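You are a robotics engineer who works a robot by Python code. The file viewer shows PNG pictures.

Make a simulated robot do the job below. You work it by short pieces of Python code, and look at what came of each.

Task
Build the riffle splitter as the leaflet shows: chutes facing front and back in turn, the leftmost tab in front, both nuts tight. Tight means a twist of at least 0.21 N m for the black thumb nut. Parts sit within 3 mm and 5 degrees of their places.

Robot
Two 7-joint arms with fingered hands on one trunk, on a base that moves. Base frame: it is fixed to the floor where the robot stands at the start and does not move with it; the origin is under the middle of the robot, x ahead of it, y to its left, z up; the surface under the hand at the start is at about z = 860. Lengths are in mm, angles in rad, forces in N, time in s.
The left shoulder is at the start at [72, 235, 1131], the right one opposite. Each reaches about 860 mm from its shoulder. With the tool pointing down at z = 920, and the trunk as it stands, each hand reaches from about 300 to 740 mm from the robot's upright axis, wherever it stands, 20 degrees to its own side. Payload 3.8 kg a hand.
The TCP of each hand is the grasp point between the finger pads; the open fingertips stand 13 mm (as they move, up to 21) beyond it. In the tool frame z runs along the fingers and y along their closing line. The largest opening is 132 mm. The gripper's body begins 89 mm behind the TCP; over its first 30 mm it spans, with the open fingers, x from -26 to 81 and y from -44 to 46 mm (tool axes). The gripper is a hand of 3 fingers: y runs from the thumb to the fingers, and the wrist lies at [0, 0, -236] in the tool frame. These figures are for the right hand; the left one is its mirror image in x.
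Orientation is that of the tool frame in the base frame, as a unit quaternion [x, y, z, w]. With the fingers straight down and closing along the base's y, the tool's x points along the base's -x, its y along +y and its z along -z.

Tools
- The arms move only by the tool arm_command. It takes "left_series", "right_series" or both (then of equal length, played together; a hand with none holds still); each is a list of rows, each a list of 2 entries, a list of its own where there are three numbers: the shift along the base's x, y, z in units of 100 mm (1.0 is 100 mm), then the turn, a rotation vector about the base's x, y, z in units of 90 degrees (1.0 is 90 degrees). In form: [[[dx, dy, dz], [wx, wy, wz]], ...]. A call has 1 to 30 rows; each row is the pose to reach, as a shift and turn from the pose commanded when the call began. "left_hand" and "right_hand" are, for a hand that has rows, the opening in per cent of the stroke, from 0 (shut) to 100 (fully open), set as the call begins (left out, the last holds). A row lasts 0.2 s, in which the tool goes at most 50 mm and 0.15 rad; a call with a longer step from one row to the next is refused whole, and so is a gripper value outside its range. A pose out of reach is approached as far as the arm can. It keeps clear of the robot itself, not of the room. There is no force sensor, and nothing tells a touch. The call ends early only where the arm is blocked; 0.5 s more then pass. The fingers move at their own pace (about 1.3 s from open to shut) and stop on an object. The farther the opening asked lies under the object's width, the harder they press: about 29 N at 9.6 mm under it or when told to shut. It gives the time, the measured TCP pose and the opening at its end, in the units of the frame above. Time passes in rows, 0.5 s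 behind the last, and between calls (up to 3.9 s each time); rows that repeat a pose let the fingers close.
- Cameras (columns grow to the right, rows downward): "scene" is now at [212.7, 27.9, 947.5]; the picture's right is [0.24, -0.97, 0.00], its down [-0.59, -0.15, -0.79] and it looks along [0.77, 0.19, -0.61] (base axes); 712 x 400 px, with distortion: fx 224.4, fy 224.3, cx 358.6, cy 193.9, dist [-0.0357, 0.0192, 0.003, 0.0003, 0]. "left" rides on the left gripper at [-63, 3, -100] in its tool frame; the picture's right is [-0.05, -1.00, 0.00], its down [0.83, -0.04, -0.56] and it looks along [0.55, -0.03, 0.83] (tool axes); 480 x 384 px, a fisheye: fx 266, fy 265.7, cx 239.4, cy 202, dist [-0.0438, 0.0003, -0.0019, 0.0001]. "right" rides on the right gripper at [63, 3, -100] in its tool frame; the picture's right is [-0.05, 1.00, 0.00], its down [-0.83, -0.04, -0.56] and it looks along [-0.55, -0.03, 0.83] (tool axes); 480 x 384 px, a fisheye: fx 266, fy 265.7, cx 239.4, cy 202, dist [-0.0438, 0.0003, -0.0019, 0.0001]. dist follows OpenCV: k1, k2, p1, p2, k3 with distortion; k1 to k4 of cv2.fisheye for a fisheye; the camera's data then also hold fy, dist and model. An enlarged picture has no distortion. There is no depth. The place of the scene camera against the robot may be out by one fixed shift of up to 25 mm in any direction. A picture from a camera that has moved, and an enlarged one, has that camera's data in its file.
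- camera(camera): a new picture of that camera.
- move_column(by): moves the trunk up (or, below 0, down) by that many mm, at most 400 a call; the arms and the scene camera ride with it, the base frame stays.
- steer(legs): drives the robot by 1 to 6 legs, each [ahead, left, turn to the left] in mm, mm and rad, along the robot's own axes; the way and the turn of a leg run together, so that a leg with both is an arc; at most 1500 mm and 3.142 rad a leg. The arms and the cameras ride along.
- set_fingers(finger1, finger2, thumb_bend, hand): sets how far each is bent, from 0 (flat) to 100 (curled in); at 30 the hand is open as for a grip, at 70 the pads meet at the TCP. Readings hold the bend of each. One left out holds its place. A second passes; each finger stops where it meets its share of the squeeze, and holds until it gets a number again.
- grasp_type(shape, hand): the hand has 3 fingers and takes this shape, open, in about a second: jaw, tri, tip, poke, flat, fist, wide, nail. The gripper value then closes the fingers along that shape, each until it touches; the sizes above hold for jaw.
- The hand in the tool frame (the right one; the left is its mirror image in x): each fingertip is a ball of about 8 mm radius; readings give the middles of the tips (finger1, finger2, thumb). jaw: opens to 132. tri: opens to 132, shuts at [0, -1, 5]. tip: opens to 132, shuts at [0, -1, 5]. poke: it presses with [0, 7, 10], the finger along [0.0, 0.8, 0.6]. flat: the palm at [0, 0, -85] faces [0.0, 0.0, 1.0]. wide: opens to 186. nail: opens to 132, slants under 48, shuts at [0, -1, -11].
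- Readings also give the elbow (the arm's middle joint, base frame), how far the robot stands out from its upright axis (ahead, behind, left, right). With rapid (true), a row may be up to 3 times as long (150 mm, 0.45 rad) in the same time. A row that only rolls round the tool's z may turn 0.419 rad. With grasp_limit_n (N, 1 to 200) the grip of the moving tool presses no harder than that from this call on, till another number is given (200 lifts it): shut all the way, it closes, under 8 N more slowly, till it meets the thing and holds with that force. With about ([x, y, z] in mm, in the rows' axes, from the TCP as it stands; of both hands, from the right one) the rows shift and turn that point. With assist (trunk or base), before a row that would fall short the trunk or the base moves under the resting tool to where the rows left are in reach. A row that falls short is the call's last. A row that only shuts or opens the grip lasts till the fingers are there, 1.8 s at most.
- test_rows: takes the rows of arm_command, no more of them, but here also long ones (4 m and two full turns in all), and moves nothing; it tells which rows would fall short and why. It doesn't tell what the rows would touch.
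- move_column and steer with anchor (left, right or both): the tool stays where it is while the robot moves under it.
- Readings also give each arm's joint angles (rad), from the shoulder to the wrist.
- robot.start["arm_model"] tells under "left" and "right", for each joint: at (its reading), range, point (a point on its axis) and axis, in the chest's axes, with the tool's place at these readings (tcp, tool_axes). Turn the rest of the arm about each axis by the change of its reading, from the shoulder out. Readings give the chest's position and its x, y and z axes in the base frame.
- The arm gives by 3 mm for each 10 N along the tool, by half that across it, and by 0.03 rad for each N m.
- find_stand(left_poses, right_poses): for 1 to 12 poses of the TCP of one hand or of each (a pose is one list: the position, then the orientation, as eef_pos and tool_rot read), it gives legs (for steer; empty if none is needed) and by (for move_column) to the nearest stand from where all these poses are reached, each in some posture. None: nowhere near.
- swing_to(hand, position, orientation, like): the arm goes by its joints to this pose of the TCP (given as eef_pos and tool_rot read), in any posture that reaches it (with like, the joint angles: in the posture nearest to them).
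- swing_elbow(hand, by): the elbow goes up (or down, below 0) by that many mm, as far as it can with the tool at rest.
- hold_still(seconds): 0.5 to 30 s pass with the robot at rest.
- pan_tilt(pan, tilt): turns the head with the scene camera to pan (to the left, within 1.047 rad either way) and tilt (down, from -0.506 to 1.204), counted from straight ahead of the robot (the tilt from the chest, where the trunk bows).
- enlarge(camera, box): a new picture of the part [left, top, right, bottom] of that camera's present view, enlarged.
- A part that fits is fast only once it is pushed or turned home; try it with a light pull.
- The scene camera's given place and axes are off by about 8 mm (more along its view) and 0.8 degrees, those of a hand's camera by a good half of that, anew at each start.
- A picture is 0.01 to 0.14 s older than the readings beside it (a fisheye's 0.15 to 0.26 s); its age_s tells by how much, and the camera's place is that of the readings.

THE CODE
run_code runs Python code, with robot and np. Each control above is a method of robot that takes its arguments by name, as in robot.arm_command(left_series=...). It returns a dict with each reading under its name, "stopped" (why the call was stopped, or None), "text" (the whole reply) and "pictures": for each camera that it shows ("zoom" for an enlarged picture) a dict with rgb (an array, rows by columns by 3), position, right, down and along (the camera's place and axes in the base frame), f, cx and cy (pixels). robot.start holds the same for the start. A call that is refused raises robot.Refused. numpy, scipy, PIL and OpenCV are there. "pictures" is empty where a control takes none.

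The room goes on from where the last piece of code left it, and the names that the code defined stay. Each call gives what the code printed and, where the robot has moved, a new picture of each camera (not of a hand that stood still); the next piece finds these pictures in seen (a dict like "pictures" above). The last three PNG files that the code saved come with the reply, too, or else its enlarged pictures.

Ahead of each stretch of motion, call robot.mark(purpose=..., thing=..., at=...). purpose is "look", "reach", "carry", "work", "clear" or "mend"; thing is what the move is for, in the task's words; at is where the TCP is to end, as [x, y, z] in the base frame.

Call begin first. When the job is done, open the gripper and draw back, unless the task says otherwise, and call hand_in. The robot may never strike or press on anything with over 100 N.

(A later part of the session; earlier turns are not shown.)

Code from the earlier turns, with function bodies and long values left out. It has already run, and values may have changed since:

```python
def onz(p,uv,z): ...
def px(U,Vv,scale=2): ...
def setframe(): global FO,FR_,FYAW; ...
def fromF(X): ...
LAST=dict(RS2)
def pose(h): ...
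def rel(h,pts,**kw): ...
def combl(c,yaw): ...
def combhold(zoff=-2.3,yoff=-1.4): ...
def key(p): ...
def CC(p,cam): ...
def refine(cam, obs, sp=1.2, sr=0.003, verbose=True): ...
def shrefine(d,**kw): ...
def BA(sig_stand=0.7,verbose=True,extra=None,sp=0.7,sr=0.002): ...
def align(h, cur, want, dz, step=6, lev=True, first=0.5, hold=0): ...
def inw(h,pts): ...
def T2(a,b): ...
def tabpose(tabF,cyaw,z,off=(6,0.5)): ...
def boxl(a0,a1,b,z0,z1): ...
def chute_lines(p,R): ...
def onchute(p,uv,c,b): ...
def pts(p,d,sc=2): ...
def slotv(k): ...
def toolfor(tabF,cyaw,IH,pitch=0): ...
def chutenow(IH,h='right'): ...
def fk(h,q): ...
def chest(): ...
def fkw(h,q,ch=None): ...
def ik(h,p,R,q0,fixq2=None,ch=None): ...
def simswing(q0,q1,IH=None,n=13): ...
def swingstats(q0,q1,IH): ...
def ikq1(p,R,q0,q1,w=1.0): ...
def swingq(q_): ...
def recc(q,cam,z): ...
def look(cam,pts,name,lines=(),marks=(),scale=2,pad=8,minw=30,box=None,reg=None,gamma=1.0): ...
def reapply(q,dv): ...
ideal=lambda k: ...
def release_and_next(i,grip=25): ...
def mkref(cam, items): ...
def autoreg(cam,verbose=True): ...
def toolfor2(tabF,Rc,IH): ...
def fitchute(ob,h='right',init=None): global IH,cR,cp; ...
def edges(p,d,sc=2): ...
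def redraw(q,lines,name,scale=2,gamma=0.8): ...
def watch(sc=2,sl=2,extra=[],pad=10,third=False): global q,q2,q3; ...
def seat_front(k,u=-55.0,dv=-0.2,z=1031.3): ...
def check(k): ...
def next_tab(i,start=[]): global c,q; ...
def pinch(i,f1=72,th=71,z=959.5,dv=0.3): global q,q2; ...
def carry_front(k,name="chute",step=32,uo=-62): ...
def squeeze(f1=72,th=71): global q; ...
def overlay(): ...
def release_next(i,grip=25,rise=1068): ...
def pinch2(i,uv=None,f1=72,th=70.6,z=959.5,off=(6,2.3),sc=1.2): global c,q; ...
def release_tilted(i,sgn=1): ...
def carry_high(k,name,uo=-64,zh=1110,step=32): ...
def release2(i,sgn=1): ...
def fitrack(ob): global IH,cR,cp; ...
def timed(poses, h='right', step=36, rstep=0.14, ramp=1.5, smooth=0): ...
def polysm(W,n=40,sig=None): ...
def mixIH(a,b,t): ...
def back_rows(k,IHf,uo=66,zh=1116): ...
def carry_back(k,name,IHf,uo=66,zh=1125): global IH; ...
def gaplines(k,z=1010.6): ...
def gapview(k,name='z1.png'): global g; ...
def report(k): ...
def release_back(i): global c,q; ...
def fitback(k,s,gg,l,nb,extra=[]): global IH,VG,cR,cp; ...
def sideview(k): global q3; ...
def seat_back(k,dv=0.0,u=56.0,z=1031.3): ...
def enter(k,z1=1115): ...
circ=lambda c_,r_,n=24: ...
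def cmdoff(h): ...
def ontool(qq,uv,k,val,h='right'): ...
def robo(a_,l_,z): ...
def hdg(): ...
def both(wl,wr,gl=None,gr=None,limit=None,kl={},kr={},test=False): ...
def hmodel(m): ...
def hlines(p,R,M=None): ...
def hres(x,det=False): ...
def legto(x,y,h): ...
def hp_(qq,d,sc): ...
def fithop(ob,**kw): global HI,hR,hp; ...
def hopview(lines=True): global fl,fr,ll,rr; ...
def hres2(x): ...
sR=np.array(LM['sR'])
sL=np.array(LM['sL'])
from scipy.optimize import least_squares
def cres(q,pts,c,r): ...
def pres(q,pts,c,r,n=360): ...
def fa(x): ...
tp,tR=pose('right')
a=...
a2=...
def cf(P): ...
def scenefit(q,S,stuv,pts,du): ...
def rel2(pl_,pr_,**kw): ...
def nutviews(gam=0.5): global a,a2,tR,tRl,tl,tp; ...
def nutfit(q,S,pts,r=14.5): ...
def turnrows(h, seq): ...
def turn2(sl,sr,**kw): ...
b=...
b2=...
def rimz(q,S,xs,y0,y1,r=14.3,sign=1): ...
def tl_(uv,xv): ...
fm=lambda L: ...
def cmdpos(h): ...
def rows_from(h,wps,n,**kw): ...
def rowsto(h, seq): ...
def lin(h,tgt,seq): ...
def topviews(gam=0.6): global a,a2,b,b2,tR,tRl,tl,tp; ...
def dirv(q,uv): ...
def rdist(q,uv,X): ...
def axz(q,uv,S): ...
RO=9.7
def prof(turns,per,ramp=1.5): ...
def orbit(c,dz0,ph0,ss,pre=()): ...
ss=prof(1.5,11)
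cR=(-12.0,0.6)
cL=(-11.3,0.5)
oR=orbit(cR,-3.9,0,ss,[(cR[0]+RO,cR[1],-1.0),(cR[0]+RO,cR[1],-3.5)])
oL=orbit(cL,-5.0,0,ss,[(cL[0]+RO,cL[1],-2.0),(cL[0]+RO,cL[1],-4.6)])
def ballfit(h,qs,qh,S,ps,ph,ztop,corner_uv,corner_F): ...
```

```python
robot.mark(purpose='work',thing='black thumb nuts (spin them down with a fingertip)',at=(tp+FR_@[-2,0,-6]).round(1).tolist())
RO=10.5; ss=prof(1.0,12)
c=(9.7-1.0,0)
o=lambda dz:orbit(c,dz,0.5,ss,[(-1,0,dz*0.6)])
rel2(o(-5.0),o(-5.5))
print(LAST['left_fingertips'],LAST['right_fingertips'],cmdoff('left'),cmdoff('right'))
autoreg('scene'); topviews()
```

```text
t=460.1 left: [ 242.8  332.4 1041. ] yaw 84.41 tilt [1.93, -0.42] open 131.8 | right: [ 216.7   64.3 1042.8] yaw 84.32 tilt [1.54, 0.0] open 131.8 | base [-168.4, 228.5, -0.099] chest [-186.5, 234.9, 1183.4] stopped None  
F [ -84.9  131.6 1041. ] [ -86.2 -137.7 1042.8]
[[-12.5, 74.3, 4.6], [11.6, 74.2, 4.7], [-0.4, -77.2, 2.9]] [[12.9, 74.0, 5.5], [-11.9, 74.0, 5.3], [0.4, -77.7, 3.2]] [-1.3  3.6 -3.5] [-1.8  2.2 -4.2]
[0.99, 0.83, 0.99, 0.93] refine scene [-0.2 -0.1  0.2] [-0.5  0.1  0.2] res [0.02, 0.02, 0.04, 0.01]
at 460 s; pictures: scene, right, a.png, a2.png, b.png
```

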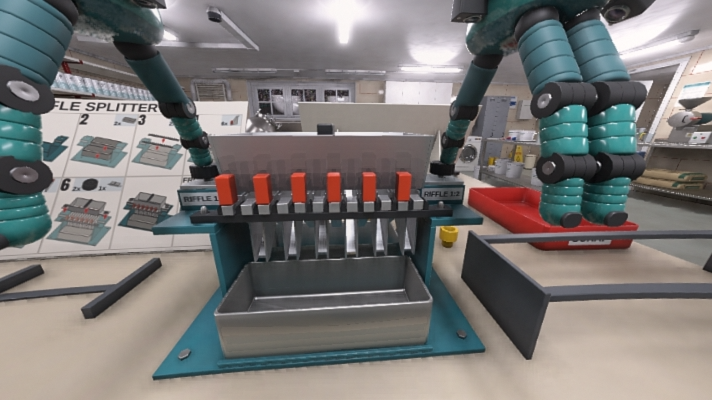

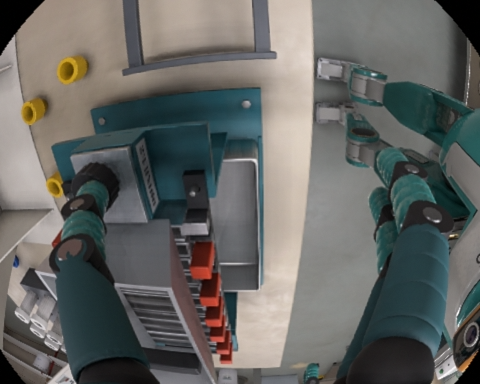

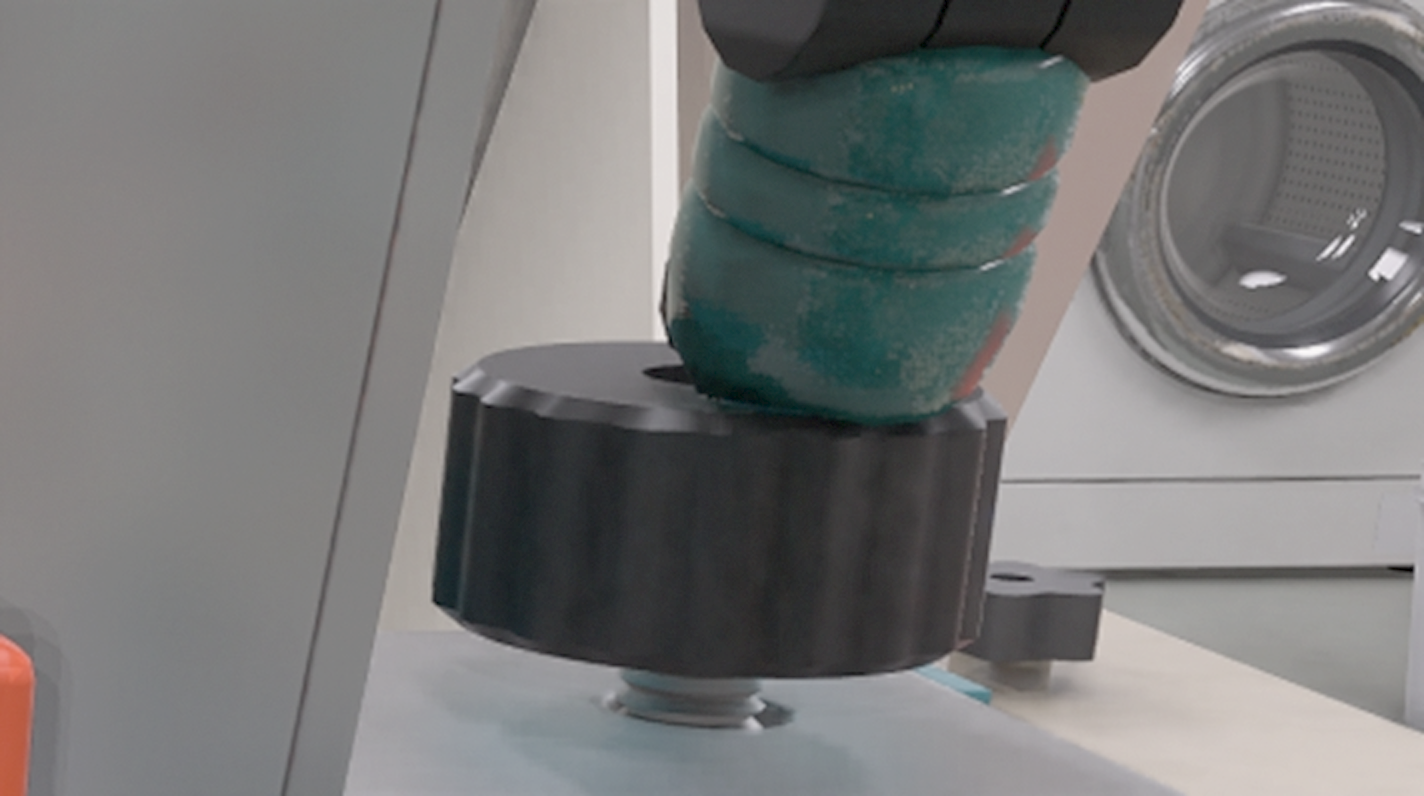

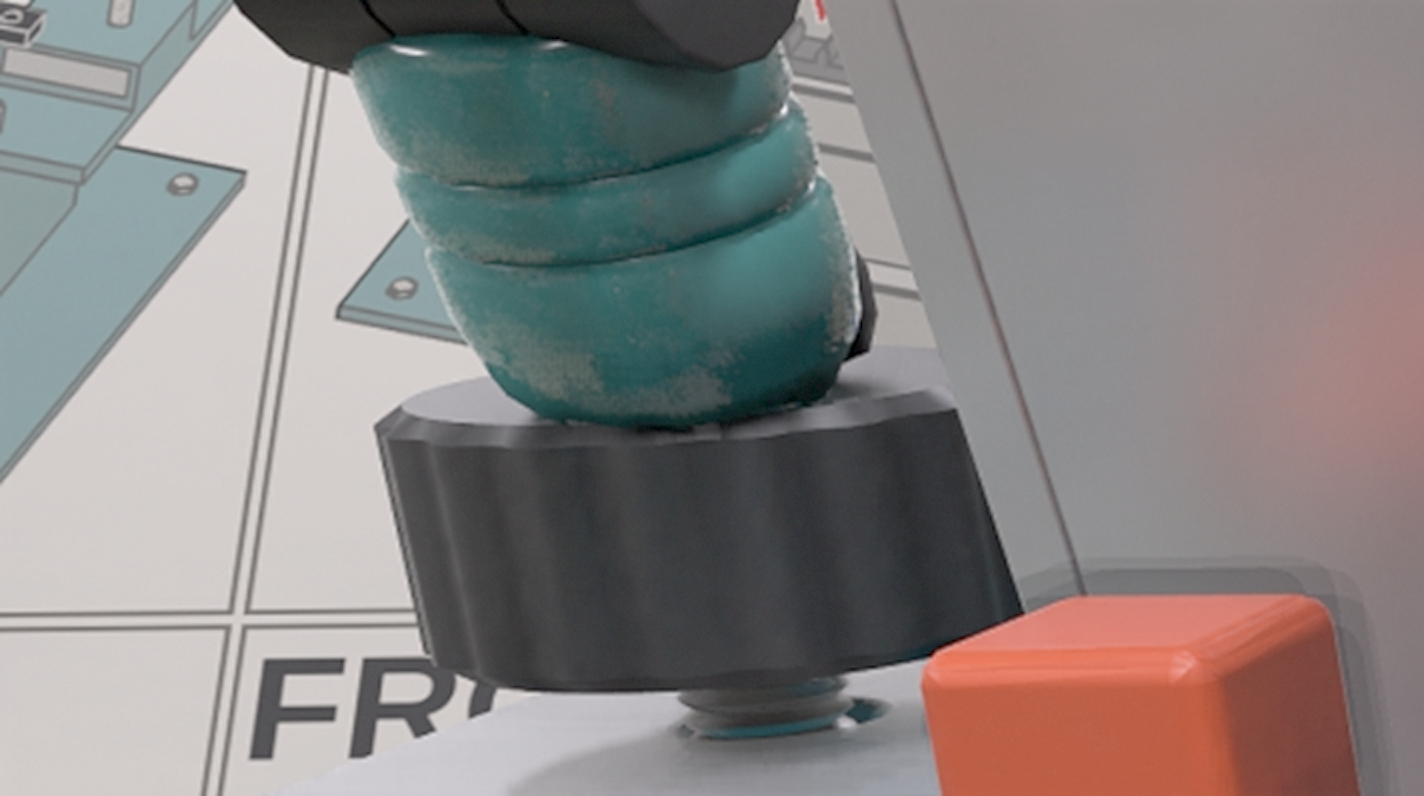

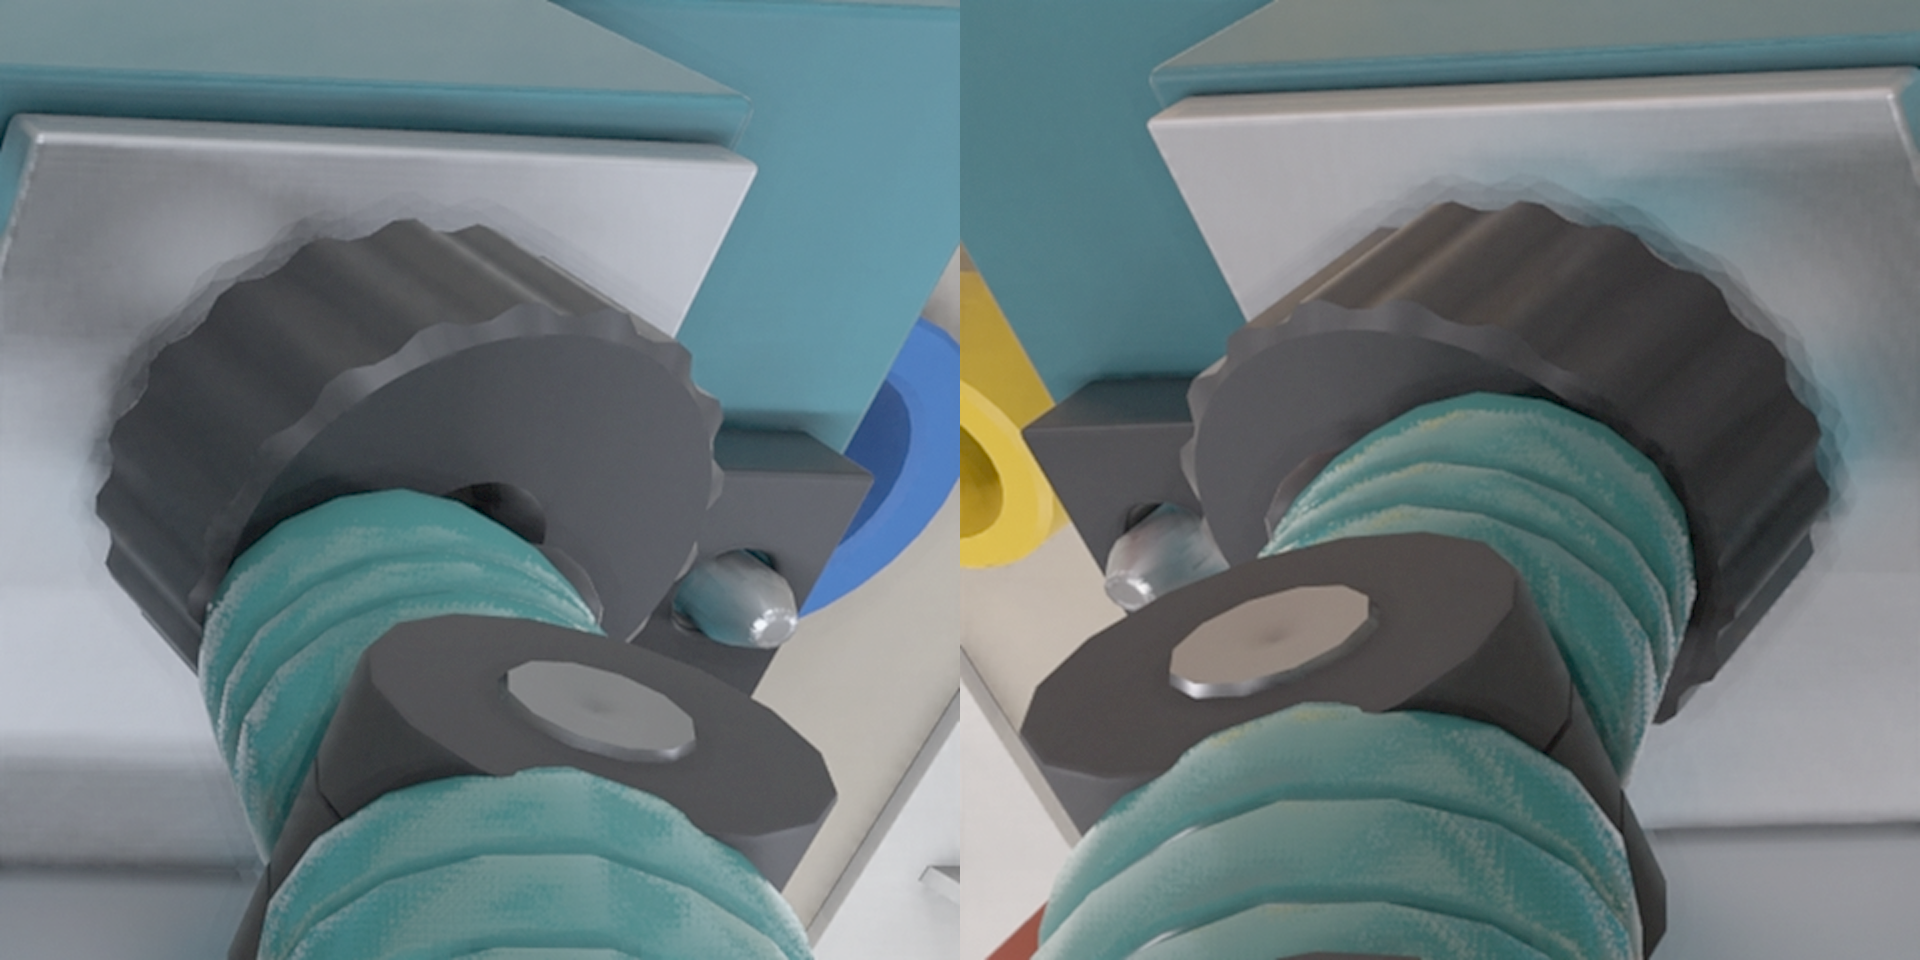

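```python
print('R',fm(rimz(a,sR,[640,660,680,700,740,800],650,690,13.6))); print('L',fm(rimz(a2,sL,[560,600,640,660],675,702,13.6)))
ballfit('right',a,b,sR,[(668,285),(680,355),(705,390),(960,400),(1005,340),(1030,280)],[(420,425),(520,394),(610,410),(680,455),(725,530),(735,600)],1033.9,(188,123),[21.9,-153.1,1015.2])
ballfit('left',a2,b2,sL,[(440,300),(490,375),(540,415),(825,395),(850,345),(858,290)],[(470,505),(395,489),(310,505),(245,550),(208,615),(198,675)],1034.0,(756,170),[22.1,152.2,1015.2])
```

```text
R [(669.7, 1019.89), (673.7, 1019.79), (676.0, 1019.77), (678.4, 1019.73), (677.8, 1019.88), (678.6, 1019.91)]
L [(692.4, 1020.06), (693.0, 1020.05), (692.2, 1020.04), (691.5, 1020.03)]
right shift [1.8 0.4 0. ] ball rel [-7.8 -1.8  6.6] [-0.1  0.2  0.2  0.4  0.2  0.5 -0.1 -0.1 -0.2 -0.3 -0.3  0.2] reading [-8.7 -2.1  7.8] cmd [-2.   2.  -4.2]
left shift [ 0.9 -0.4  0. ] ball rel [-7.3 -3.   6.2] [ 0.4 -0.  -0.1  0.2  0.   0.  -0.1  0.   0.  -0.1 -0.2  0.1] reading [-7.8 -4.7  6.7] cmd [-1.7  3.4 -3.5]
at 460 s; pictures: scene
```

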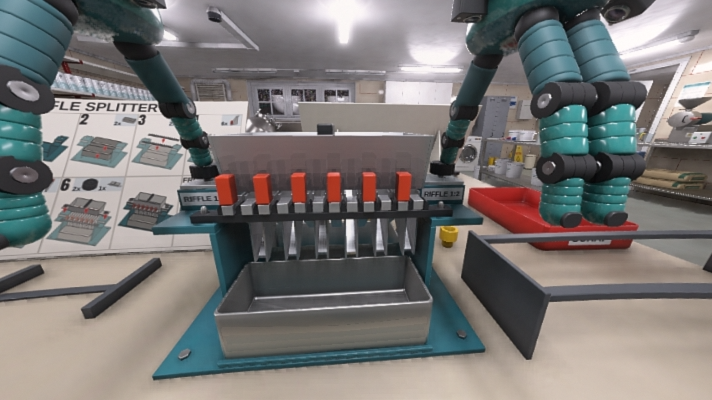

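```python
BC={'right':np.array([-11.8,-0.2,1031.7]),'left':np.array([-12.2,0,1031.9])}
def rimpt(ph,z,k=0):
    # ph in turns, clockwise from +u
    return np.array([-0.7+(17+k)*np.cos(2*np.pi*ph),-(18.4+k)*np.sin(2*np.pi*ph),z])
PHS={'right':0.25,'left':0.75}; TURNS=1.25; ss=prof(TURNS,13); W={}
for h,sg in (('right',-1),('left',1)):
    b0=BC[h]; pre=[b0+[0,0,6],b0+[1,sg*3,11.5],np.array([-7,sg*14,1044.5]),np.array([-2,sg*24,1042]),np.array([-0.7,sg*26.5,1035]),np.array([-0.7,sg*25,1029.8]),np.array([-0.7,sg*20.5,1029.3])]
    W[h]=pre+[rimpt(PHS[h]+s,1029.3-1.5*s) for s in ss]
robot.mark(purpose='work',thing='black thumb nuts (roll them down along the rim)',at=(tp+FR_@(W['right'][-1]-BC['right'])).round(1).tolist())
print(len(W['right']))
rel2([tuple(p-BC['left']) for p in W['left']],[tuple(p-BC['right']) for p in W['right']])
for h in W: BC[h]=W[h][-1]; PHS[h]+=TURNS
print(LAST['left_fingertips'],LAST['right_fingertips'],cmdoff('left'),cmdoff('right'))
autoreg('scene'); topviews()
```

```text
25
t=465.6 left: [ 270.1  335.3 1033.9] yaw 85.06 tilt [0.64, -0.19] open 131.2 | right: [ 207.8   66.9 1032.3] yaw 84.73 tilt [0.0, 0.0] open 130.9 | base [-168.5, 228.6, -0.099] chest [-187.3, 234.6, 1184.2] stopped None  
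F [ -58.   137.  1033.9] [ -95.3 -136.  1032.3]
[[-12.5, 74.3, 4.6], [11.6, 74.2, 4.7], [0.2, -78.5, 2.3]] [[12.9, 74.0, 5.5], [-11.9, 74.0, 5.3], [-1.0, -71.7, 4.4]] [-0.6 -1.5 -1.4] [ 1.2 -0.6  1.4]
[0.98, 0.78, 0.98, 0.89] refine scene [-0.3 -0.1  0.1] [-0.5  0.   0.1] res [0.03, 0.02, 0.01]
at 466 s; pictures: scene, right, left, a.png, a2.png, b.png
```

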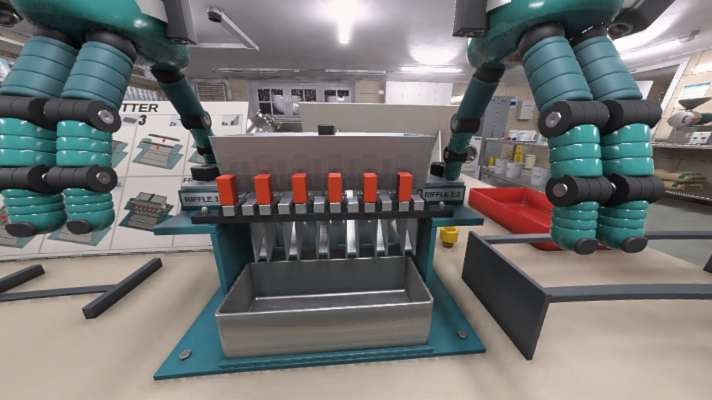

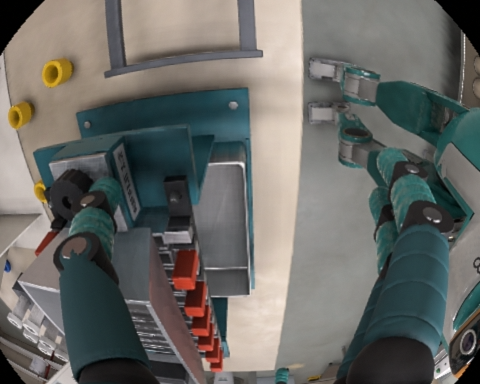

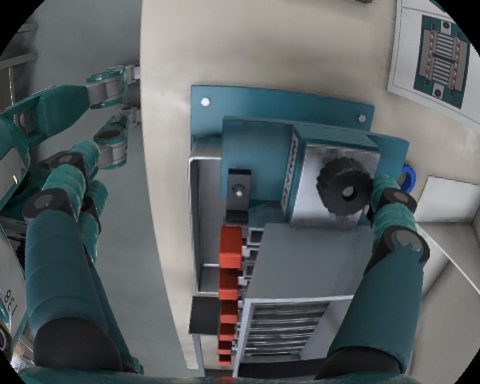

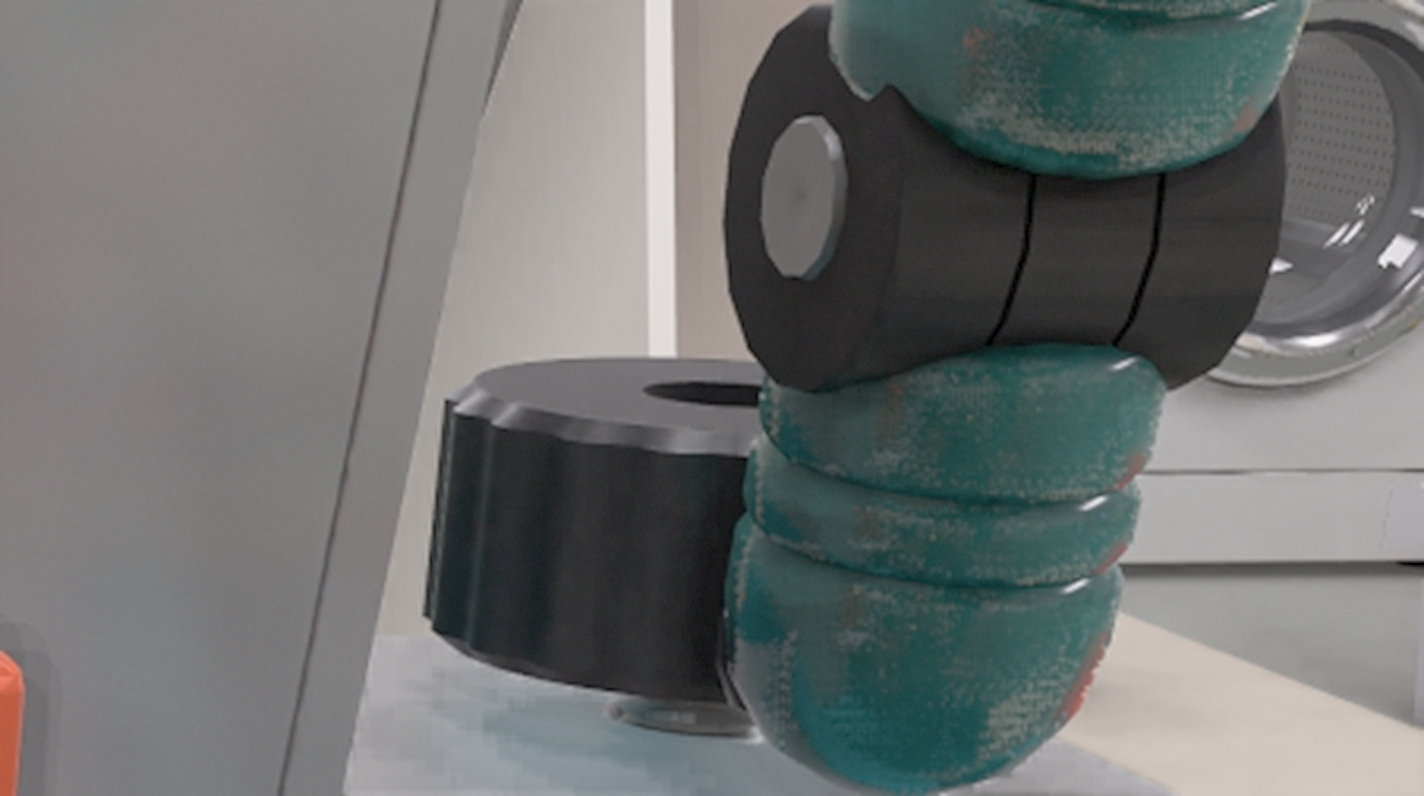

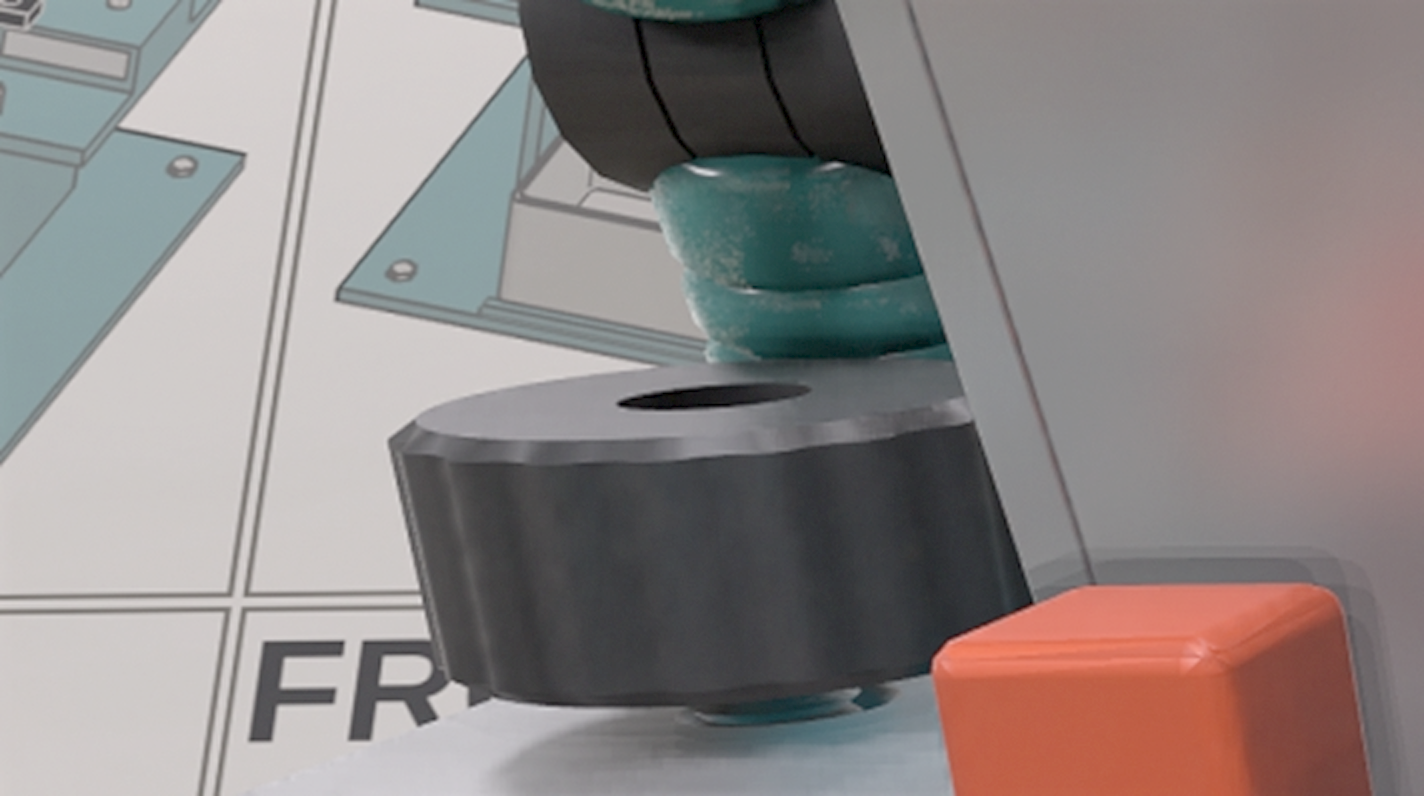

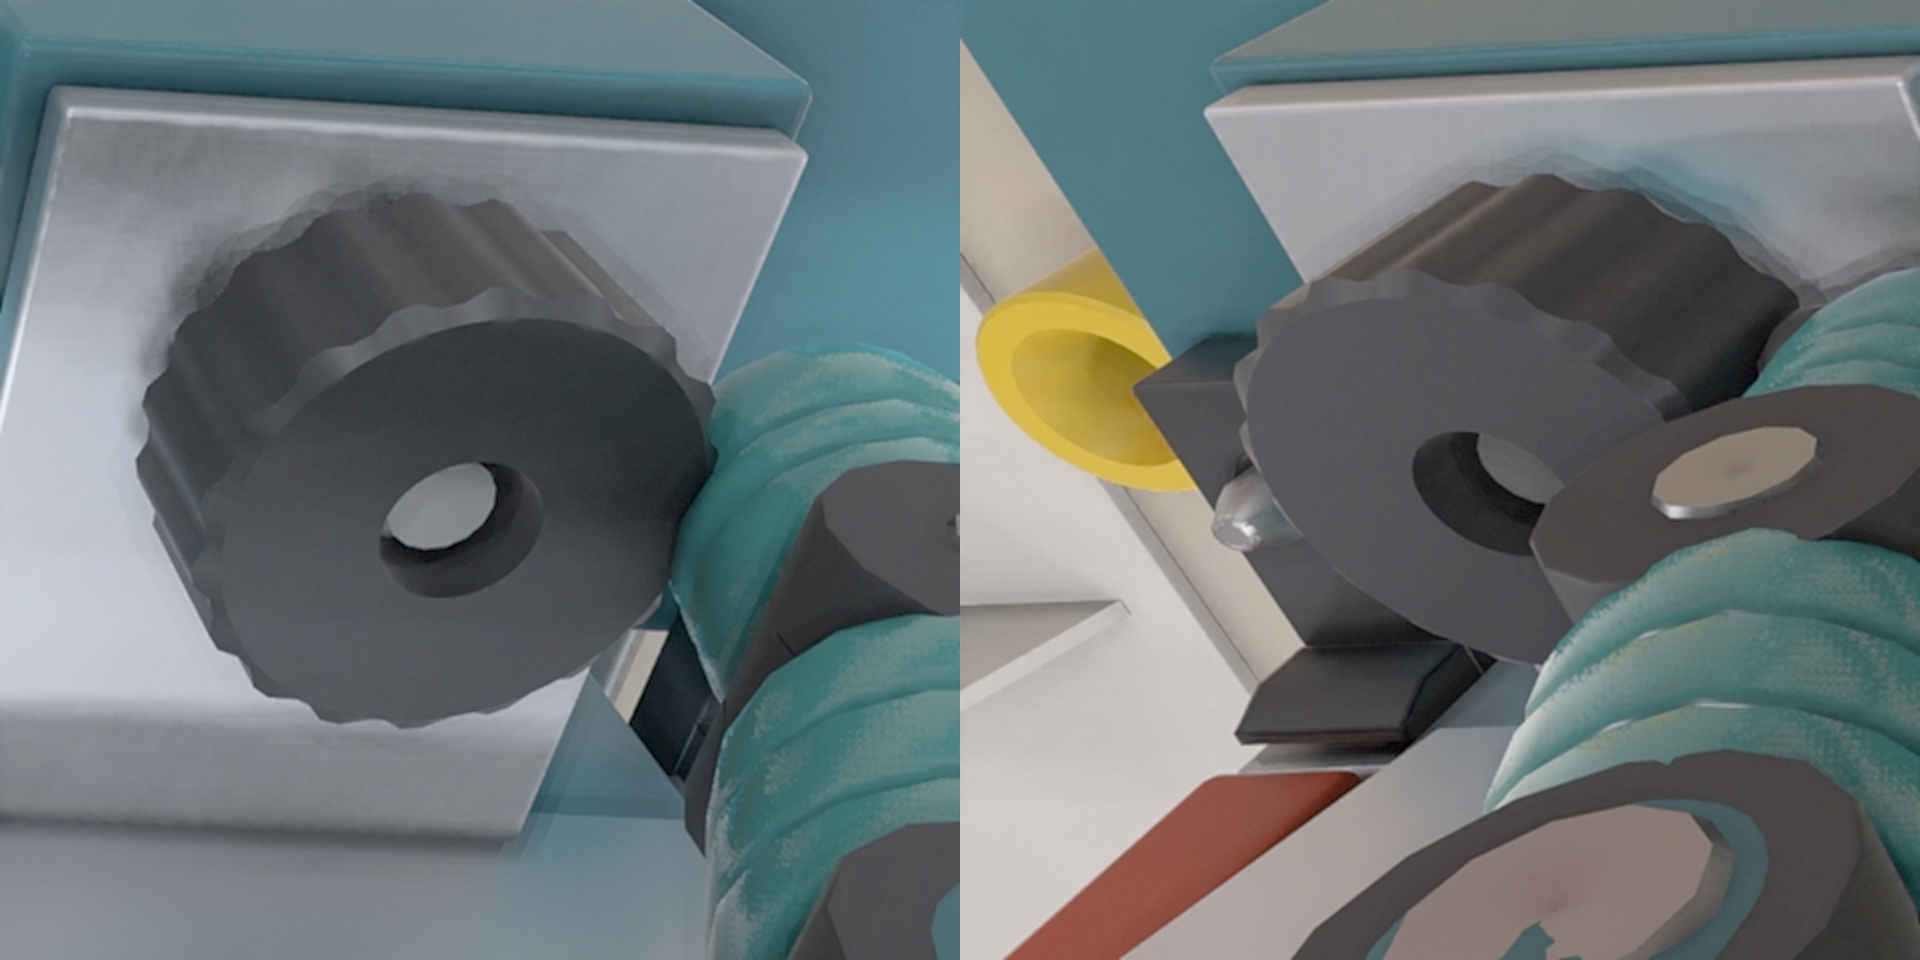

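```python
print('R',fm(rimz(a,sR,[600,620,640,660,680],680,706,13.6))); print('L',fm(rimz(a2,sL,[560,600,640,660],695,715,13.6)))
print(axz(a,(730,394),sR),axz(a2,(714,396),sL))
for h,S in (('right',sR),('left',sL)):
    p,R=pose(h); rd=p+R@np.array(LAST[h+'_fingertips'][2]); print(h,((rd-np.r_[S[:2],0])@FR_).round(1),BC[h])
f=lambda x: [rdist(a,p,x)-8.7 for p in [(727,640),(745,715),(800,762),(870,790),(990,780),(1070,722),(1110,650)]]+[0.5*((x-sR)@FR_)[0]+0.5*23.5]
s=least_squares(f,sR+FR_@[-23,0,-2]); print(((s.x-np.r_[sR[:2],0])@FR_).round(1),np.round(s.fun,1))
```

```text
R [(689.7, 1018.91), (692.3, 1018.92), (695.1, 1018.91), (698.8, 1018.83), (700.0, 1018.87)]
L [(706.0, 1018.62), (707.1, 1018.61), (706.9, 1018.59), (706.3, 1018.57)]
[ 302.9   57.5 1032.8] [ 327.9  329.2 1032.5]
right [ -23.8    1.6 1027.9] [ -17.7   -0.  1027.4]
left [  20.4    1.  1032.5] [  16.3    0.  1027.4]
[ -23.6    0.5 1025.4] [-0.   0.3 -0.  -0.1 -0.   0.   0.2 -0. ]
at 466 s; pictures: none, as the robot has not moved
```

```python
def rimpt(ph,z,k=0):
    c,s=np.cos(2*np.pi*ph),np.sin(2*np.pi*ph)
    return np.array([-0.7+(16.4+k)*c,-(17.6+k)*s,z-2.4*c])
def roll(turns,z0,z1,per=11):
    ss=prof(turns,per); W={}
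    for h in BC:
        W[h]=[rimpt(PHS[h]+s,z0+(z1-z0)*s/turns) for s in ss]
        e=BC[h]-rimpt(PHS[h],z0); W[h]=[p+e*max(0,1-s/0.3) for p,s in zip(W[h],ss)]
    robot.mark(purpose='work',thing='black thumb nuts (roll them down along the rim)',at=(pose('right')[0]+FR_@(W['right'][-1]-BC['right'])).round(1).tolist())
    print(len(ss)); rel2([tuple(p-BC['left']) for p in W['left']],[tuple(p-BC['right']) for p in W['right']])
    for h in W: BC[h]=W[h][-1]; PHS[h]+=turns
    print(LAST['left_fingertips'][2],LAST['right_fingertips'][2],cmdoff('left'),cmdoff('right'))
roll(2.5,1026.8,1025.7)
autoreg('scene'); topviews()
```

```text
29
t=471.9 left: [ 235.1  335.8 1032.5] yaw 84.73 tilt [0.15, -0.33] open 130.9 | right: [ 242.7   64.4 1029.2] yaw 85.06 tilt [0.16, -0.01] open 131.9 | base [-168.5, 228.5, -0.099] chest [-189.3, 235.7, 1185.4] stopped None  
F [ -92.9  134.3 1032.5] [ -60.4 -135.3 1029.2]
[-0.1, -69.0, 6.2] [-0.4, -81.5, 0.8] [1.6 1.1 0.4] [-0.6 -0.8  0.7]
[0.97, 0.72, 0.98, 0.9] refine scene [-0.2  0.   0.1] [-0.7  0.  -0. ] res [0.04, 0.02, 0.03]
at 472 s; pictures: scene, right, left, a.png, a2.png, b.png
```

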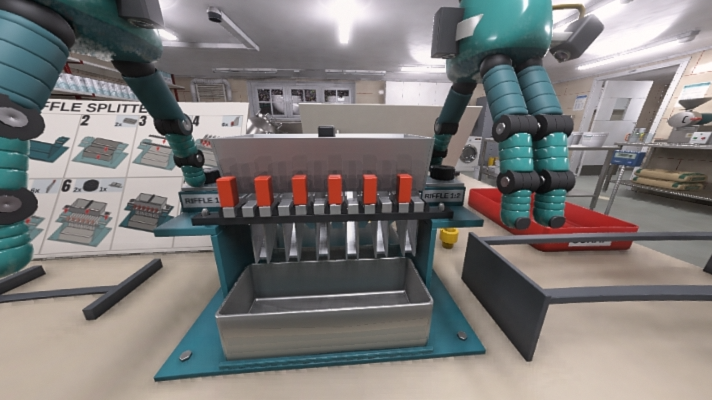

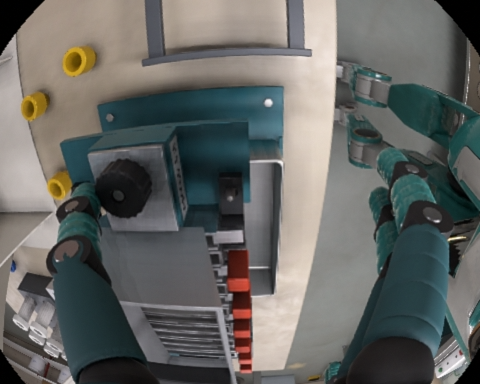

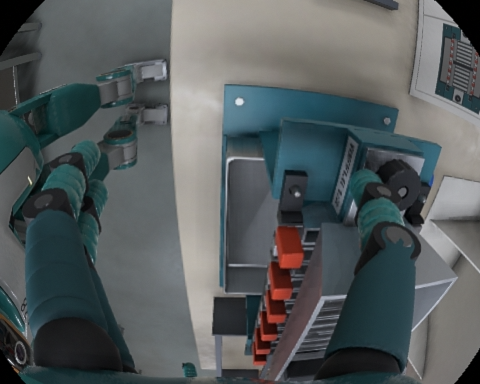

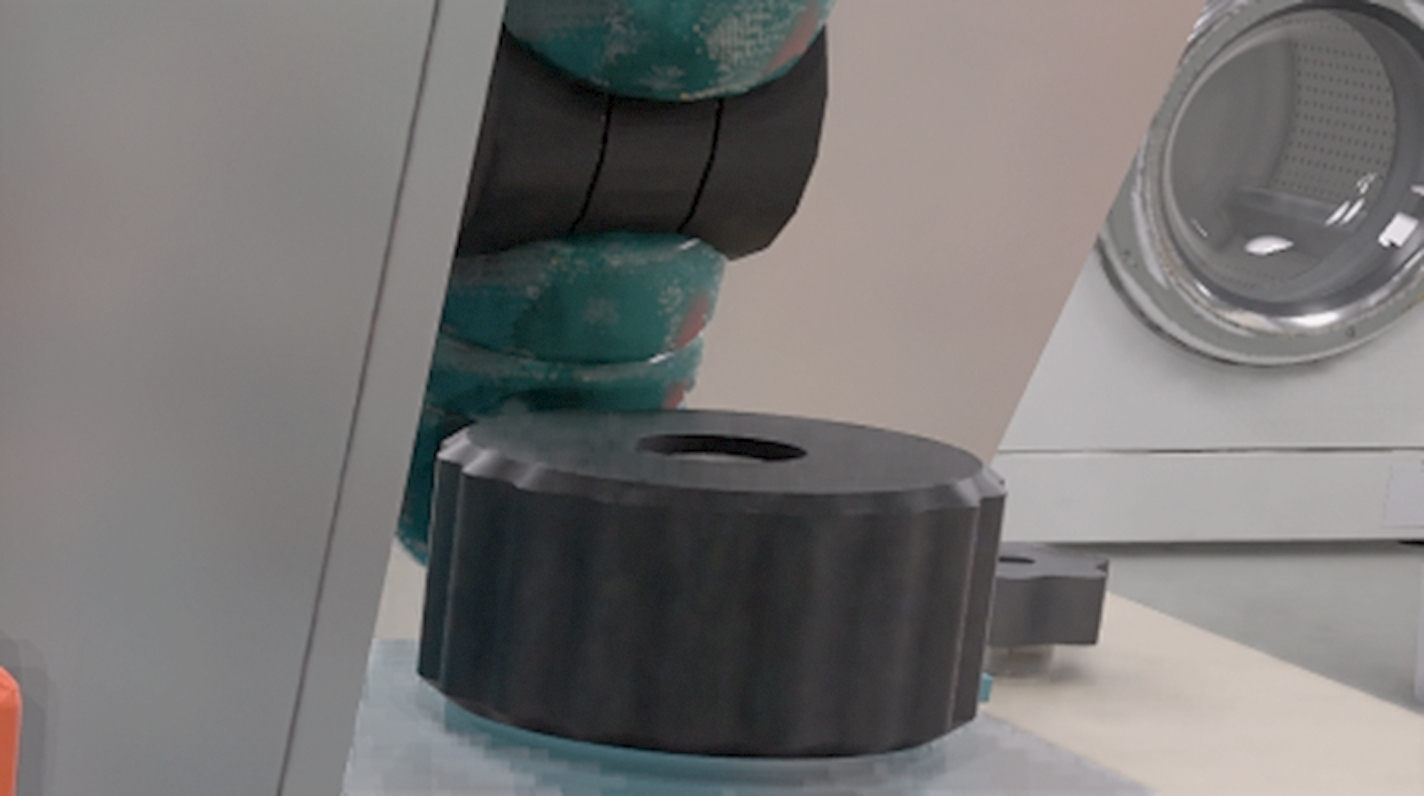

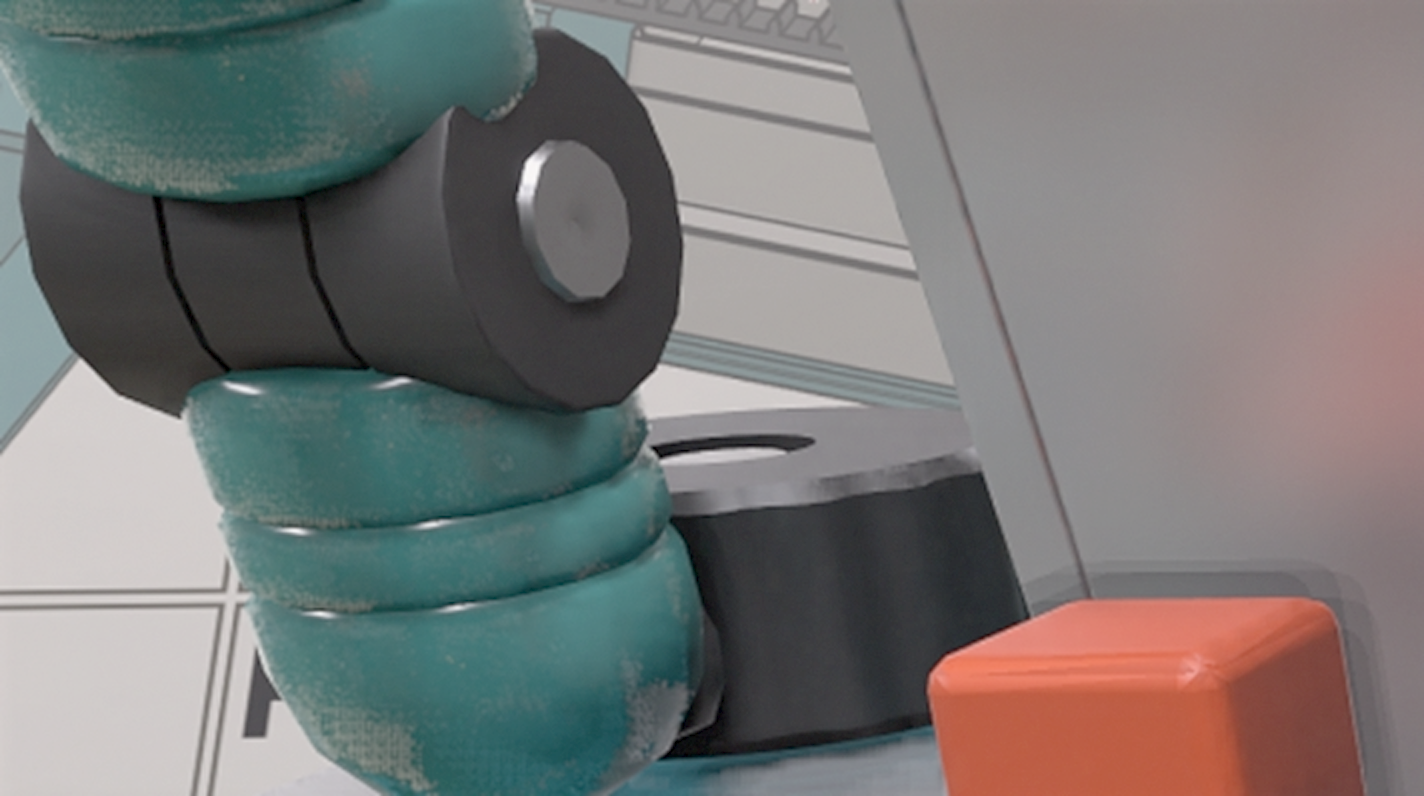

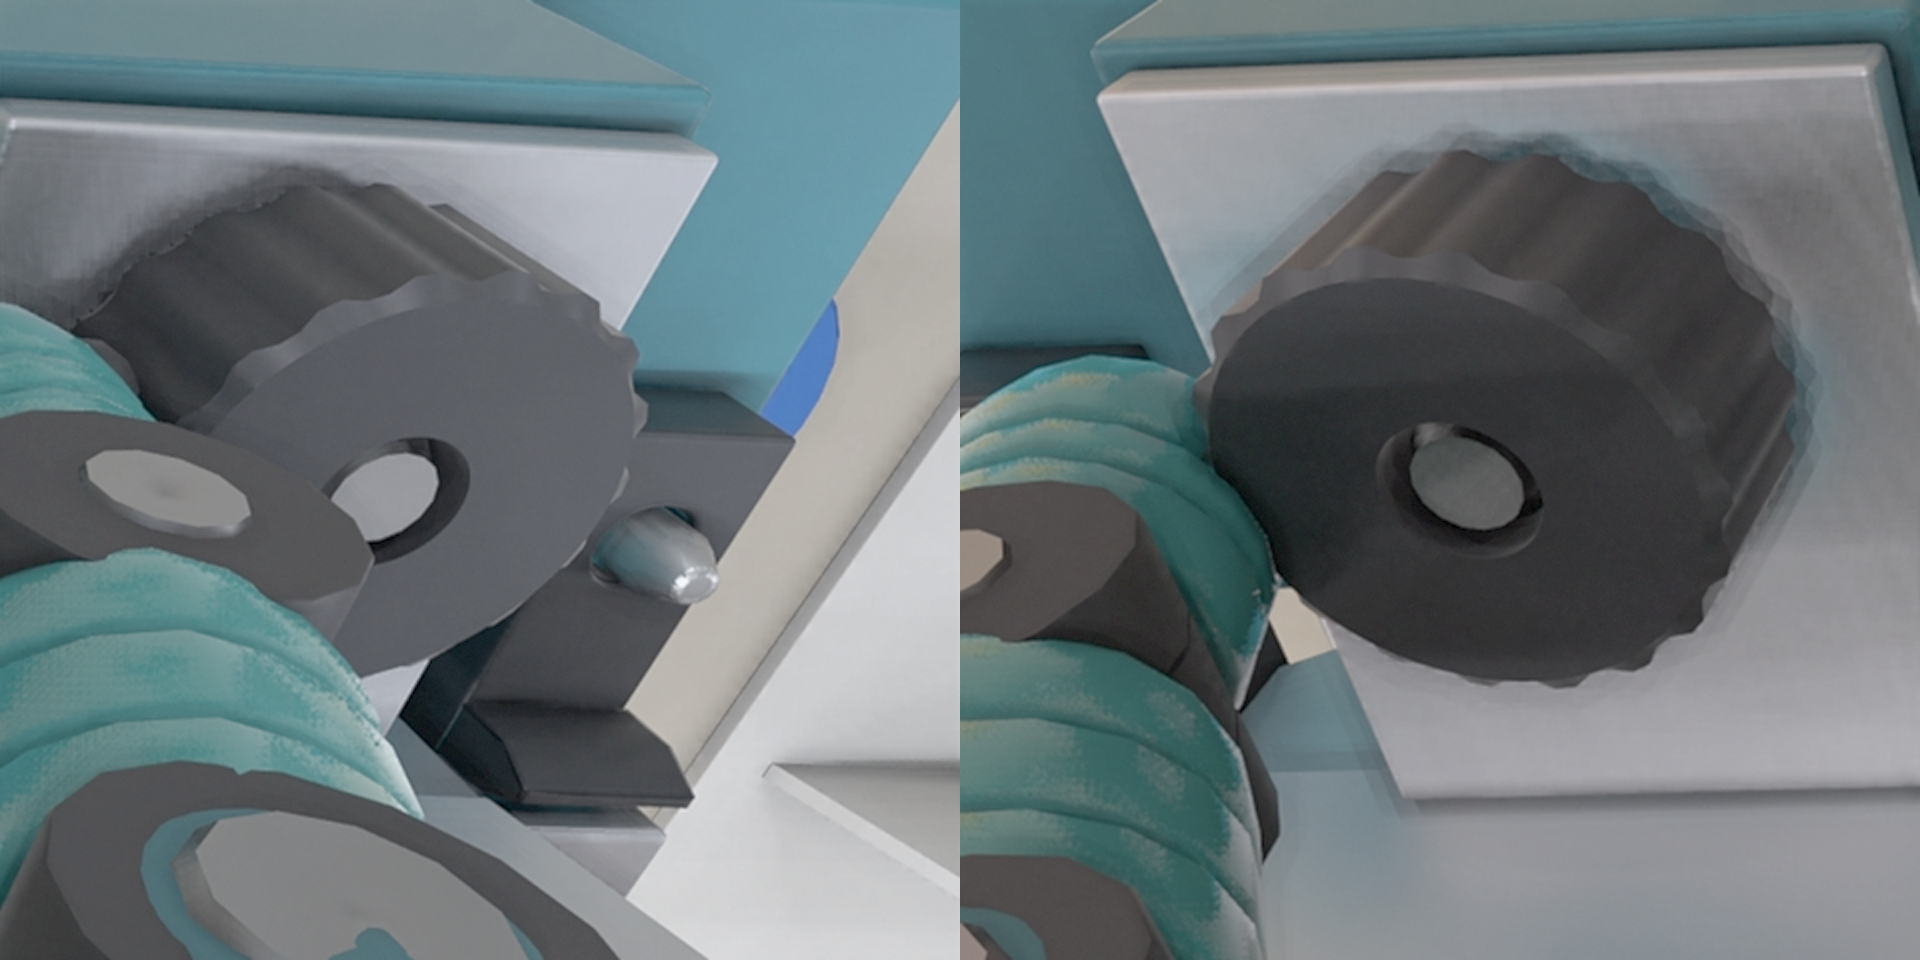

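```python
print('R',fm(rimz(a,sR,[600,640,680,720,760,800],730,768,13.6))); print('L',fm(rimz(a2,sL,[700,740,780,820,860],730,768,13.6)))
print(axz(a,(722,448),sR),axz(a2,(718,451),sL),PHS)
g1=look('scene',[sR+np.array([-15,-8,-18]),sR+np.array([-15,8,-10])],'a.png',pad=2,gamma=0.5,minw=16)
g2=look('scene',[sL+np.array([-12,-14,-18]),sL+np.array([-15,2,-10])],'a2.png',pad=2,gamma=0.5,minw=16)
```

```text
R [(744.7, 1016.35), (750.4, 1016.34), (754.2, 1016.36), (757.1, 1016.36), (758.1, 1016.4), (758.5, 1016.4)]
L [(757.4, 1016.12), (754.6, 1016.09), (750.0, 1016.11), (745.4, 1016.08), (738.9, 1016.1)]
[ 302.9   57.5 1030.2] [ 327.9  329.3 1029.8] {'right': 4.0, 'left': 4.5}
at 472 s; pictures: a.png, a2.png
```

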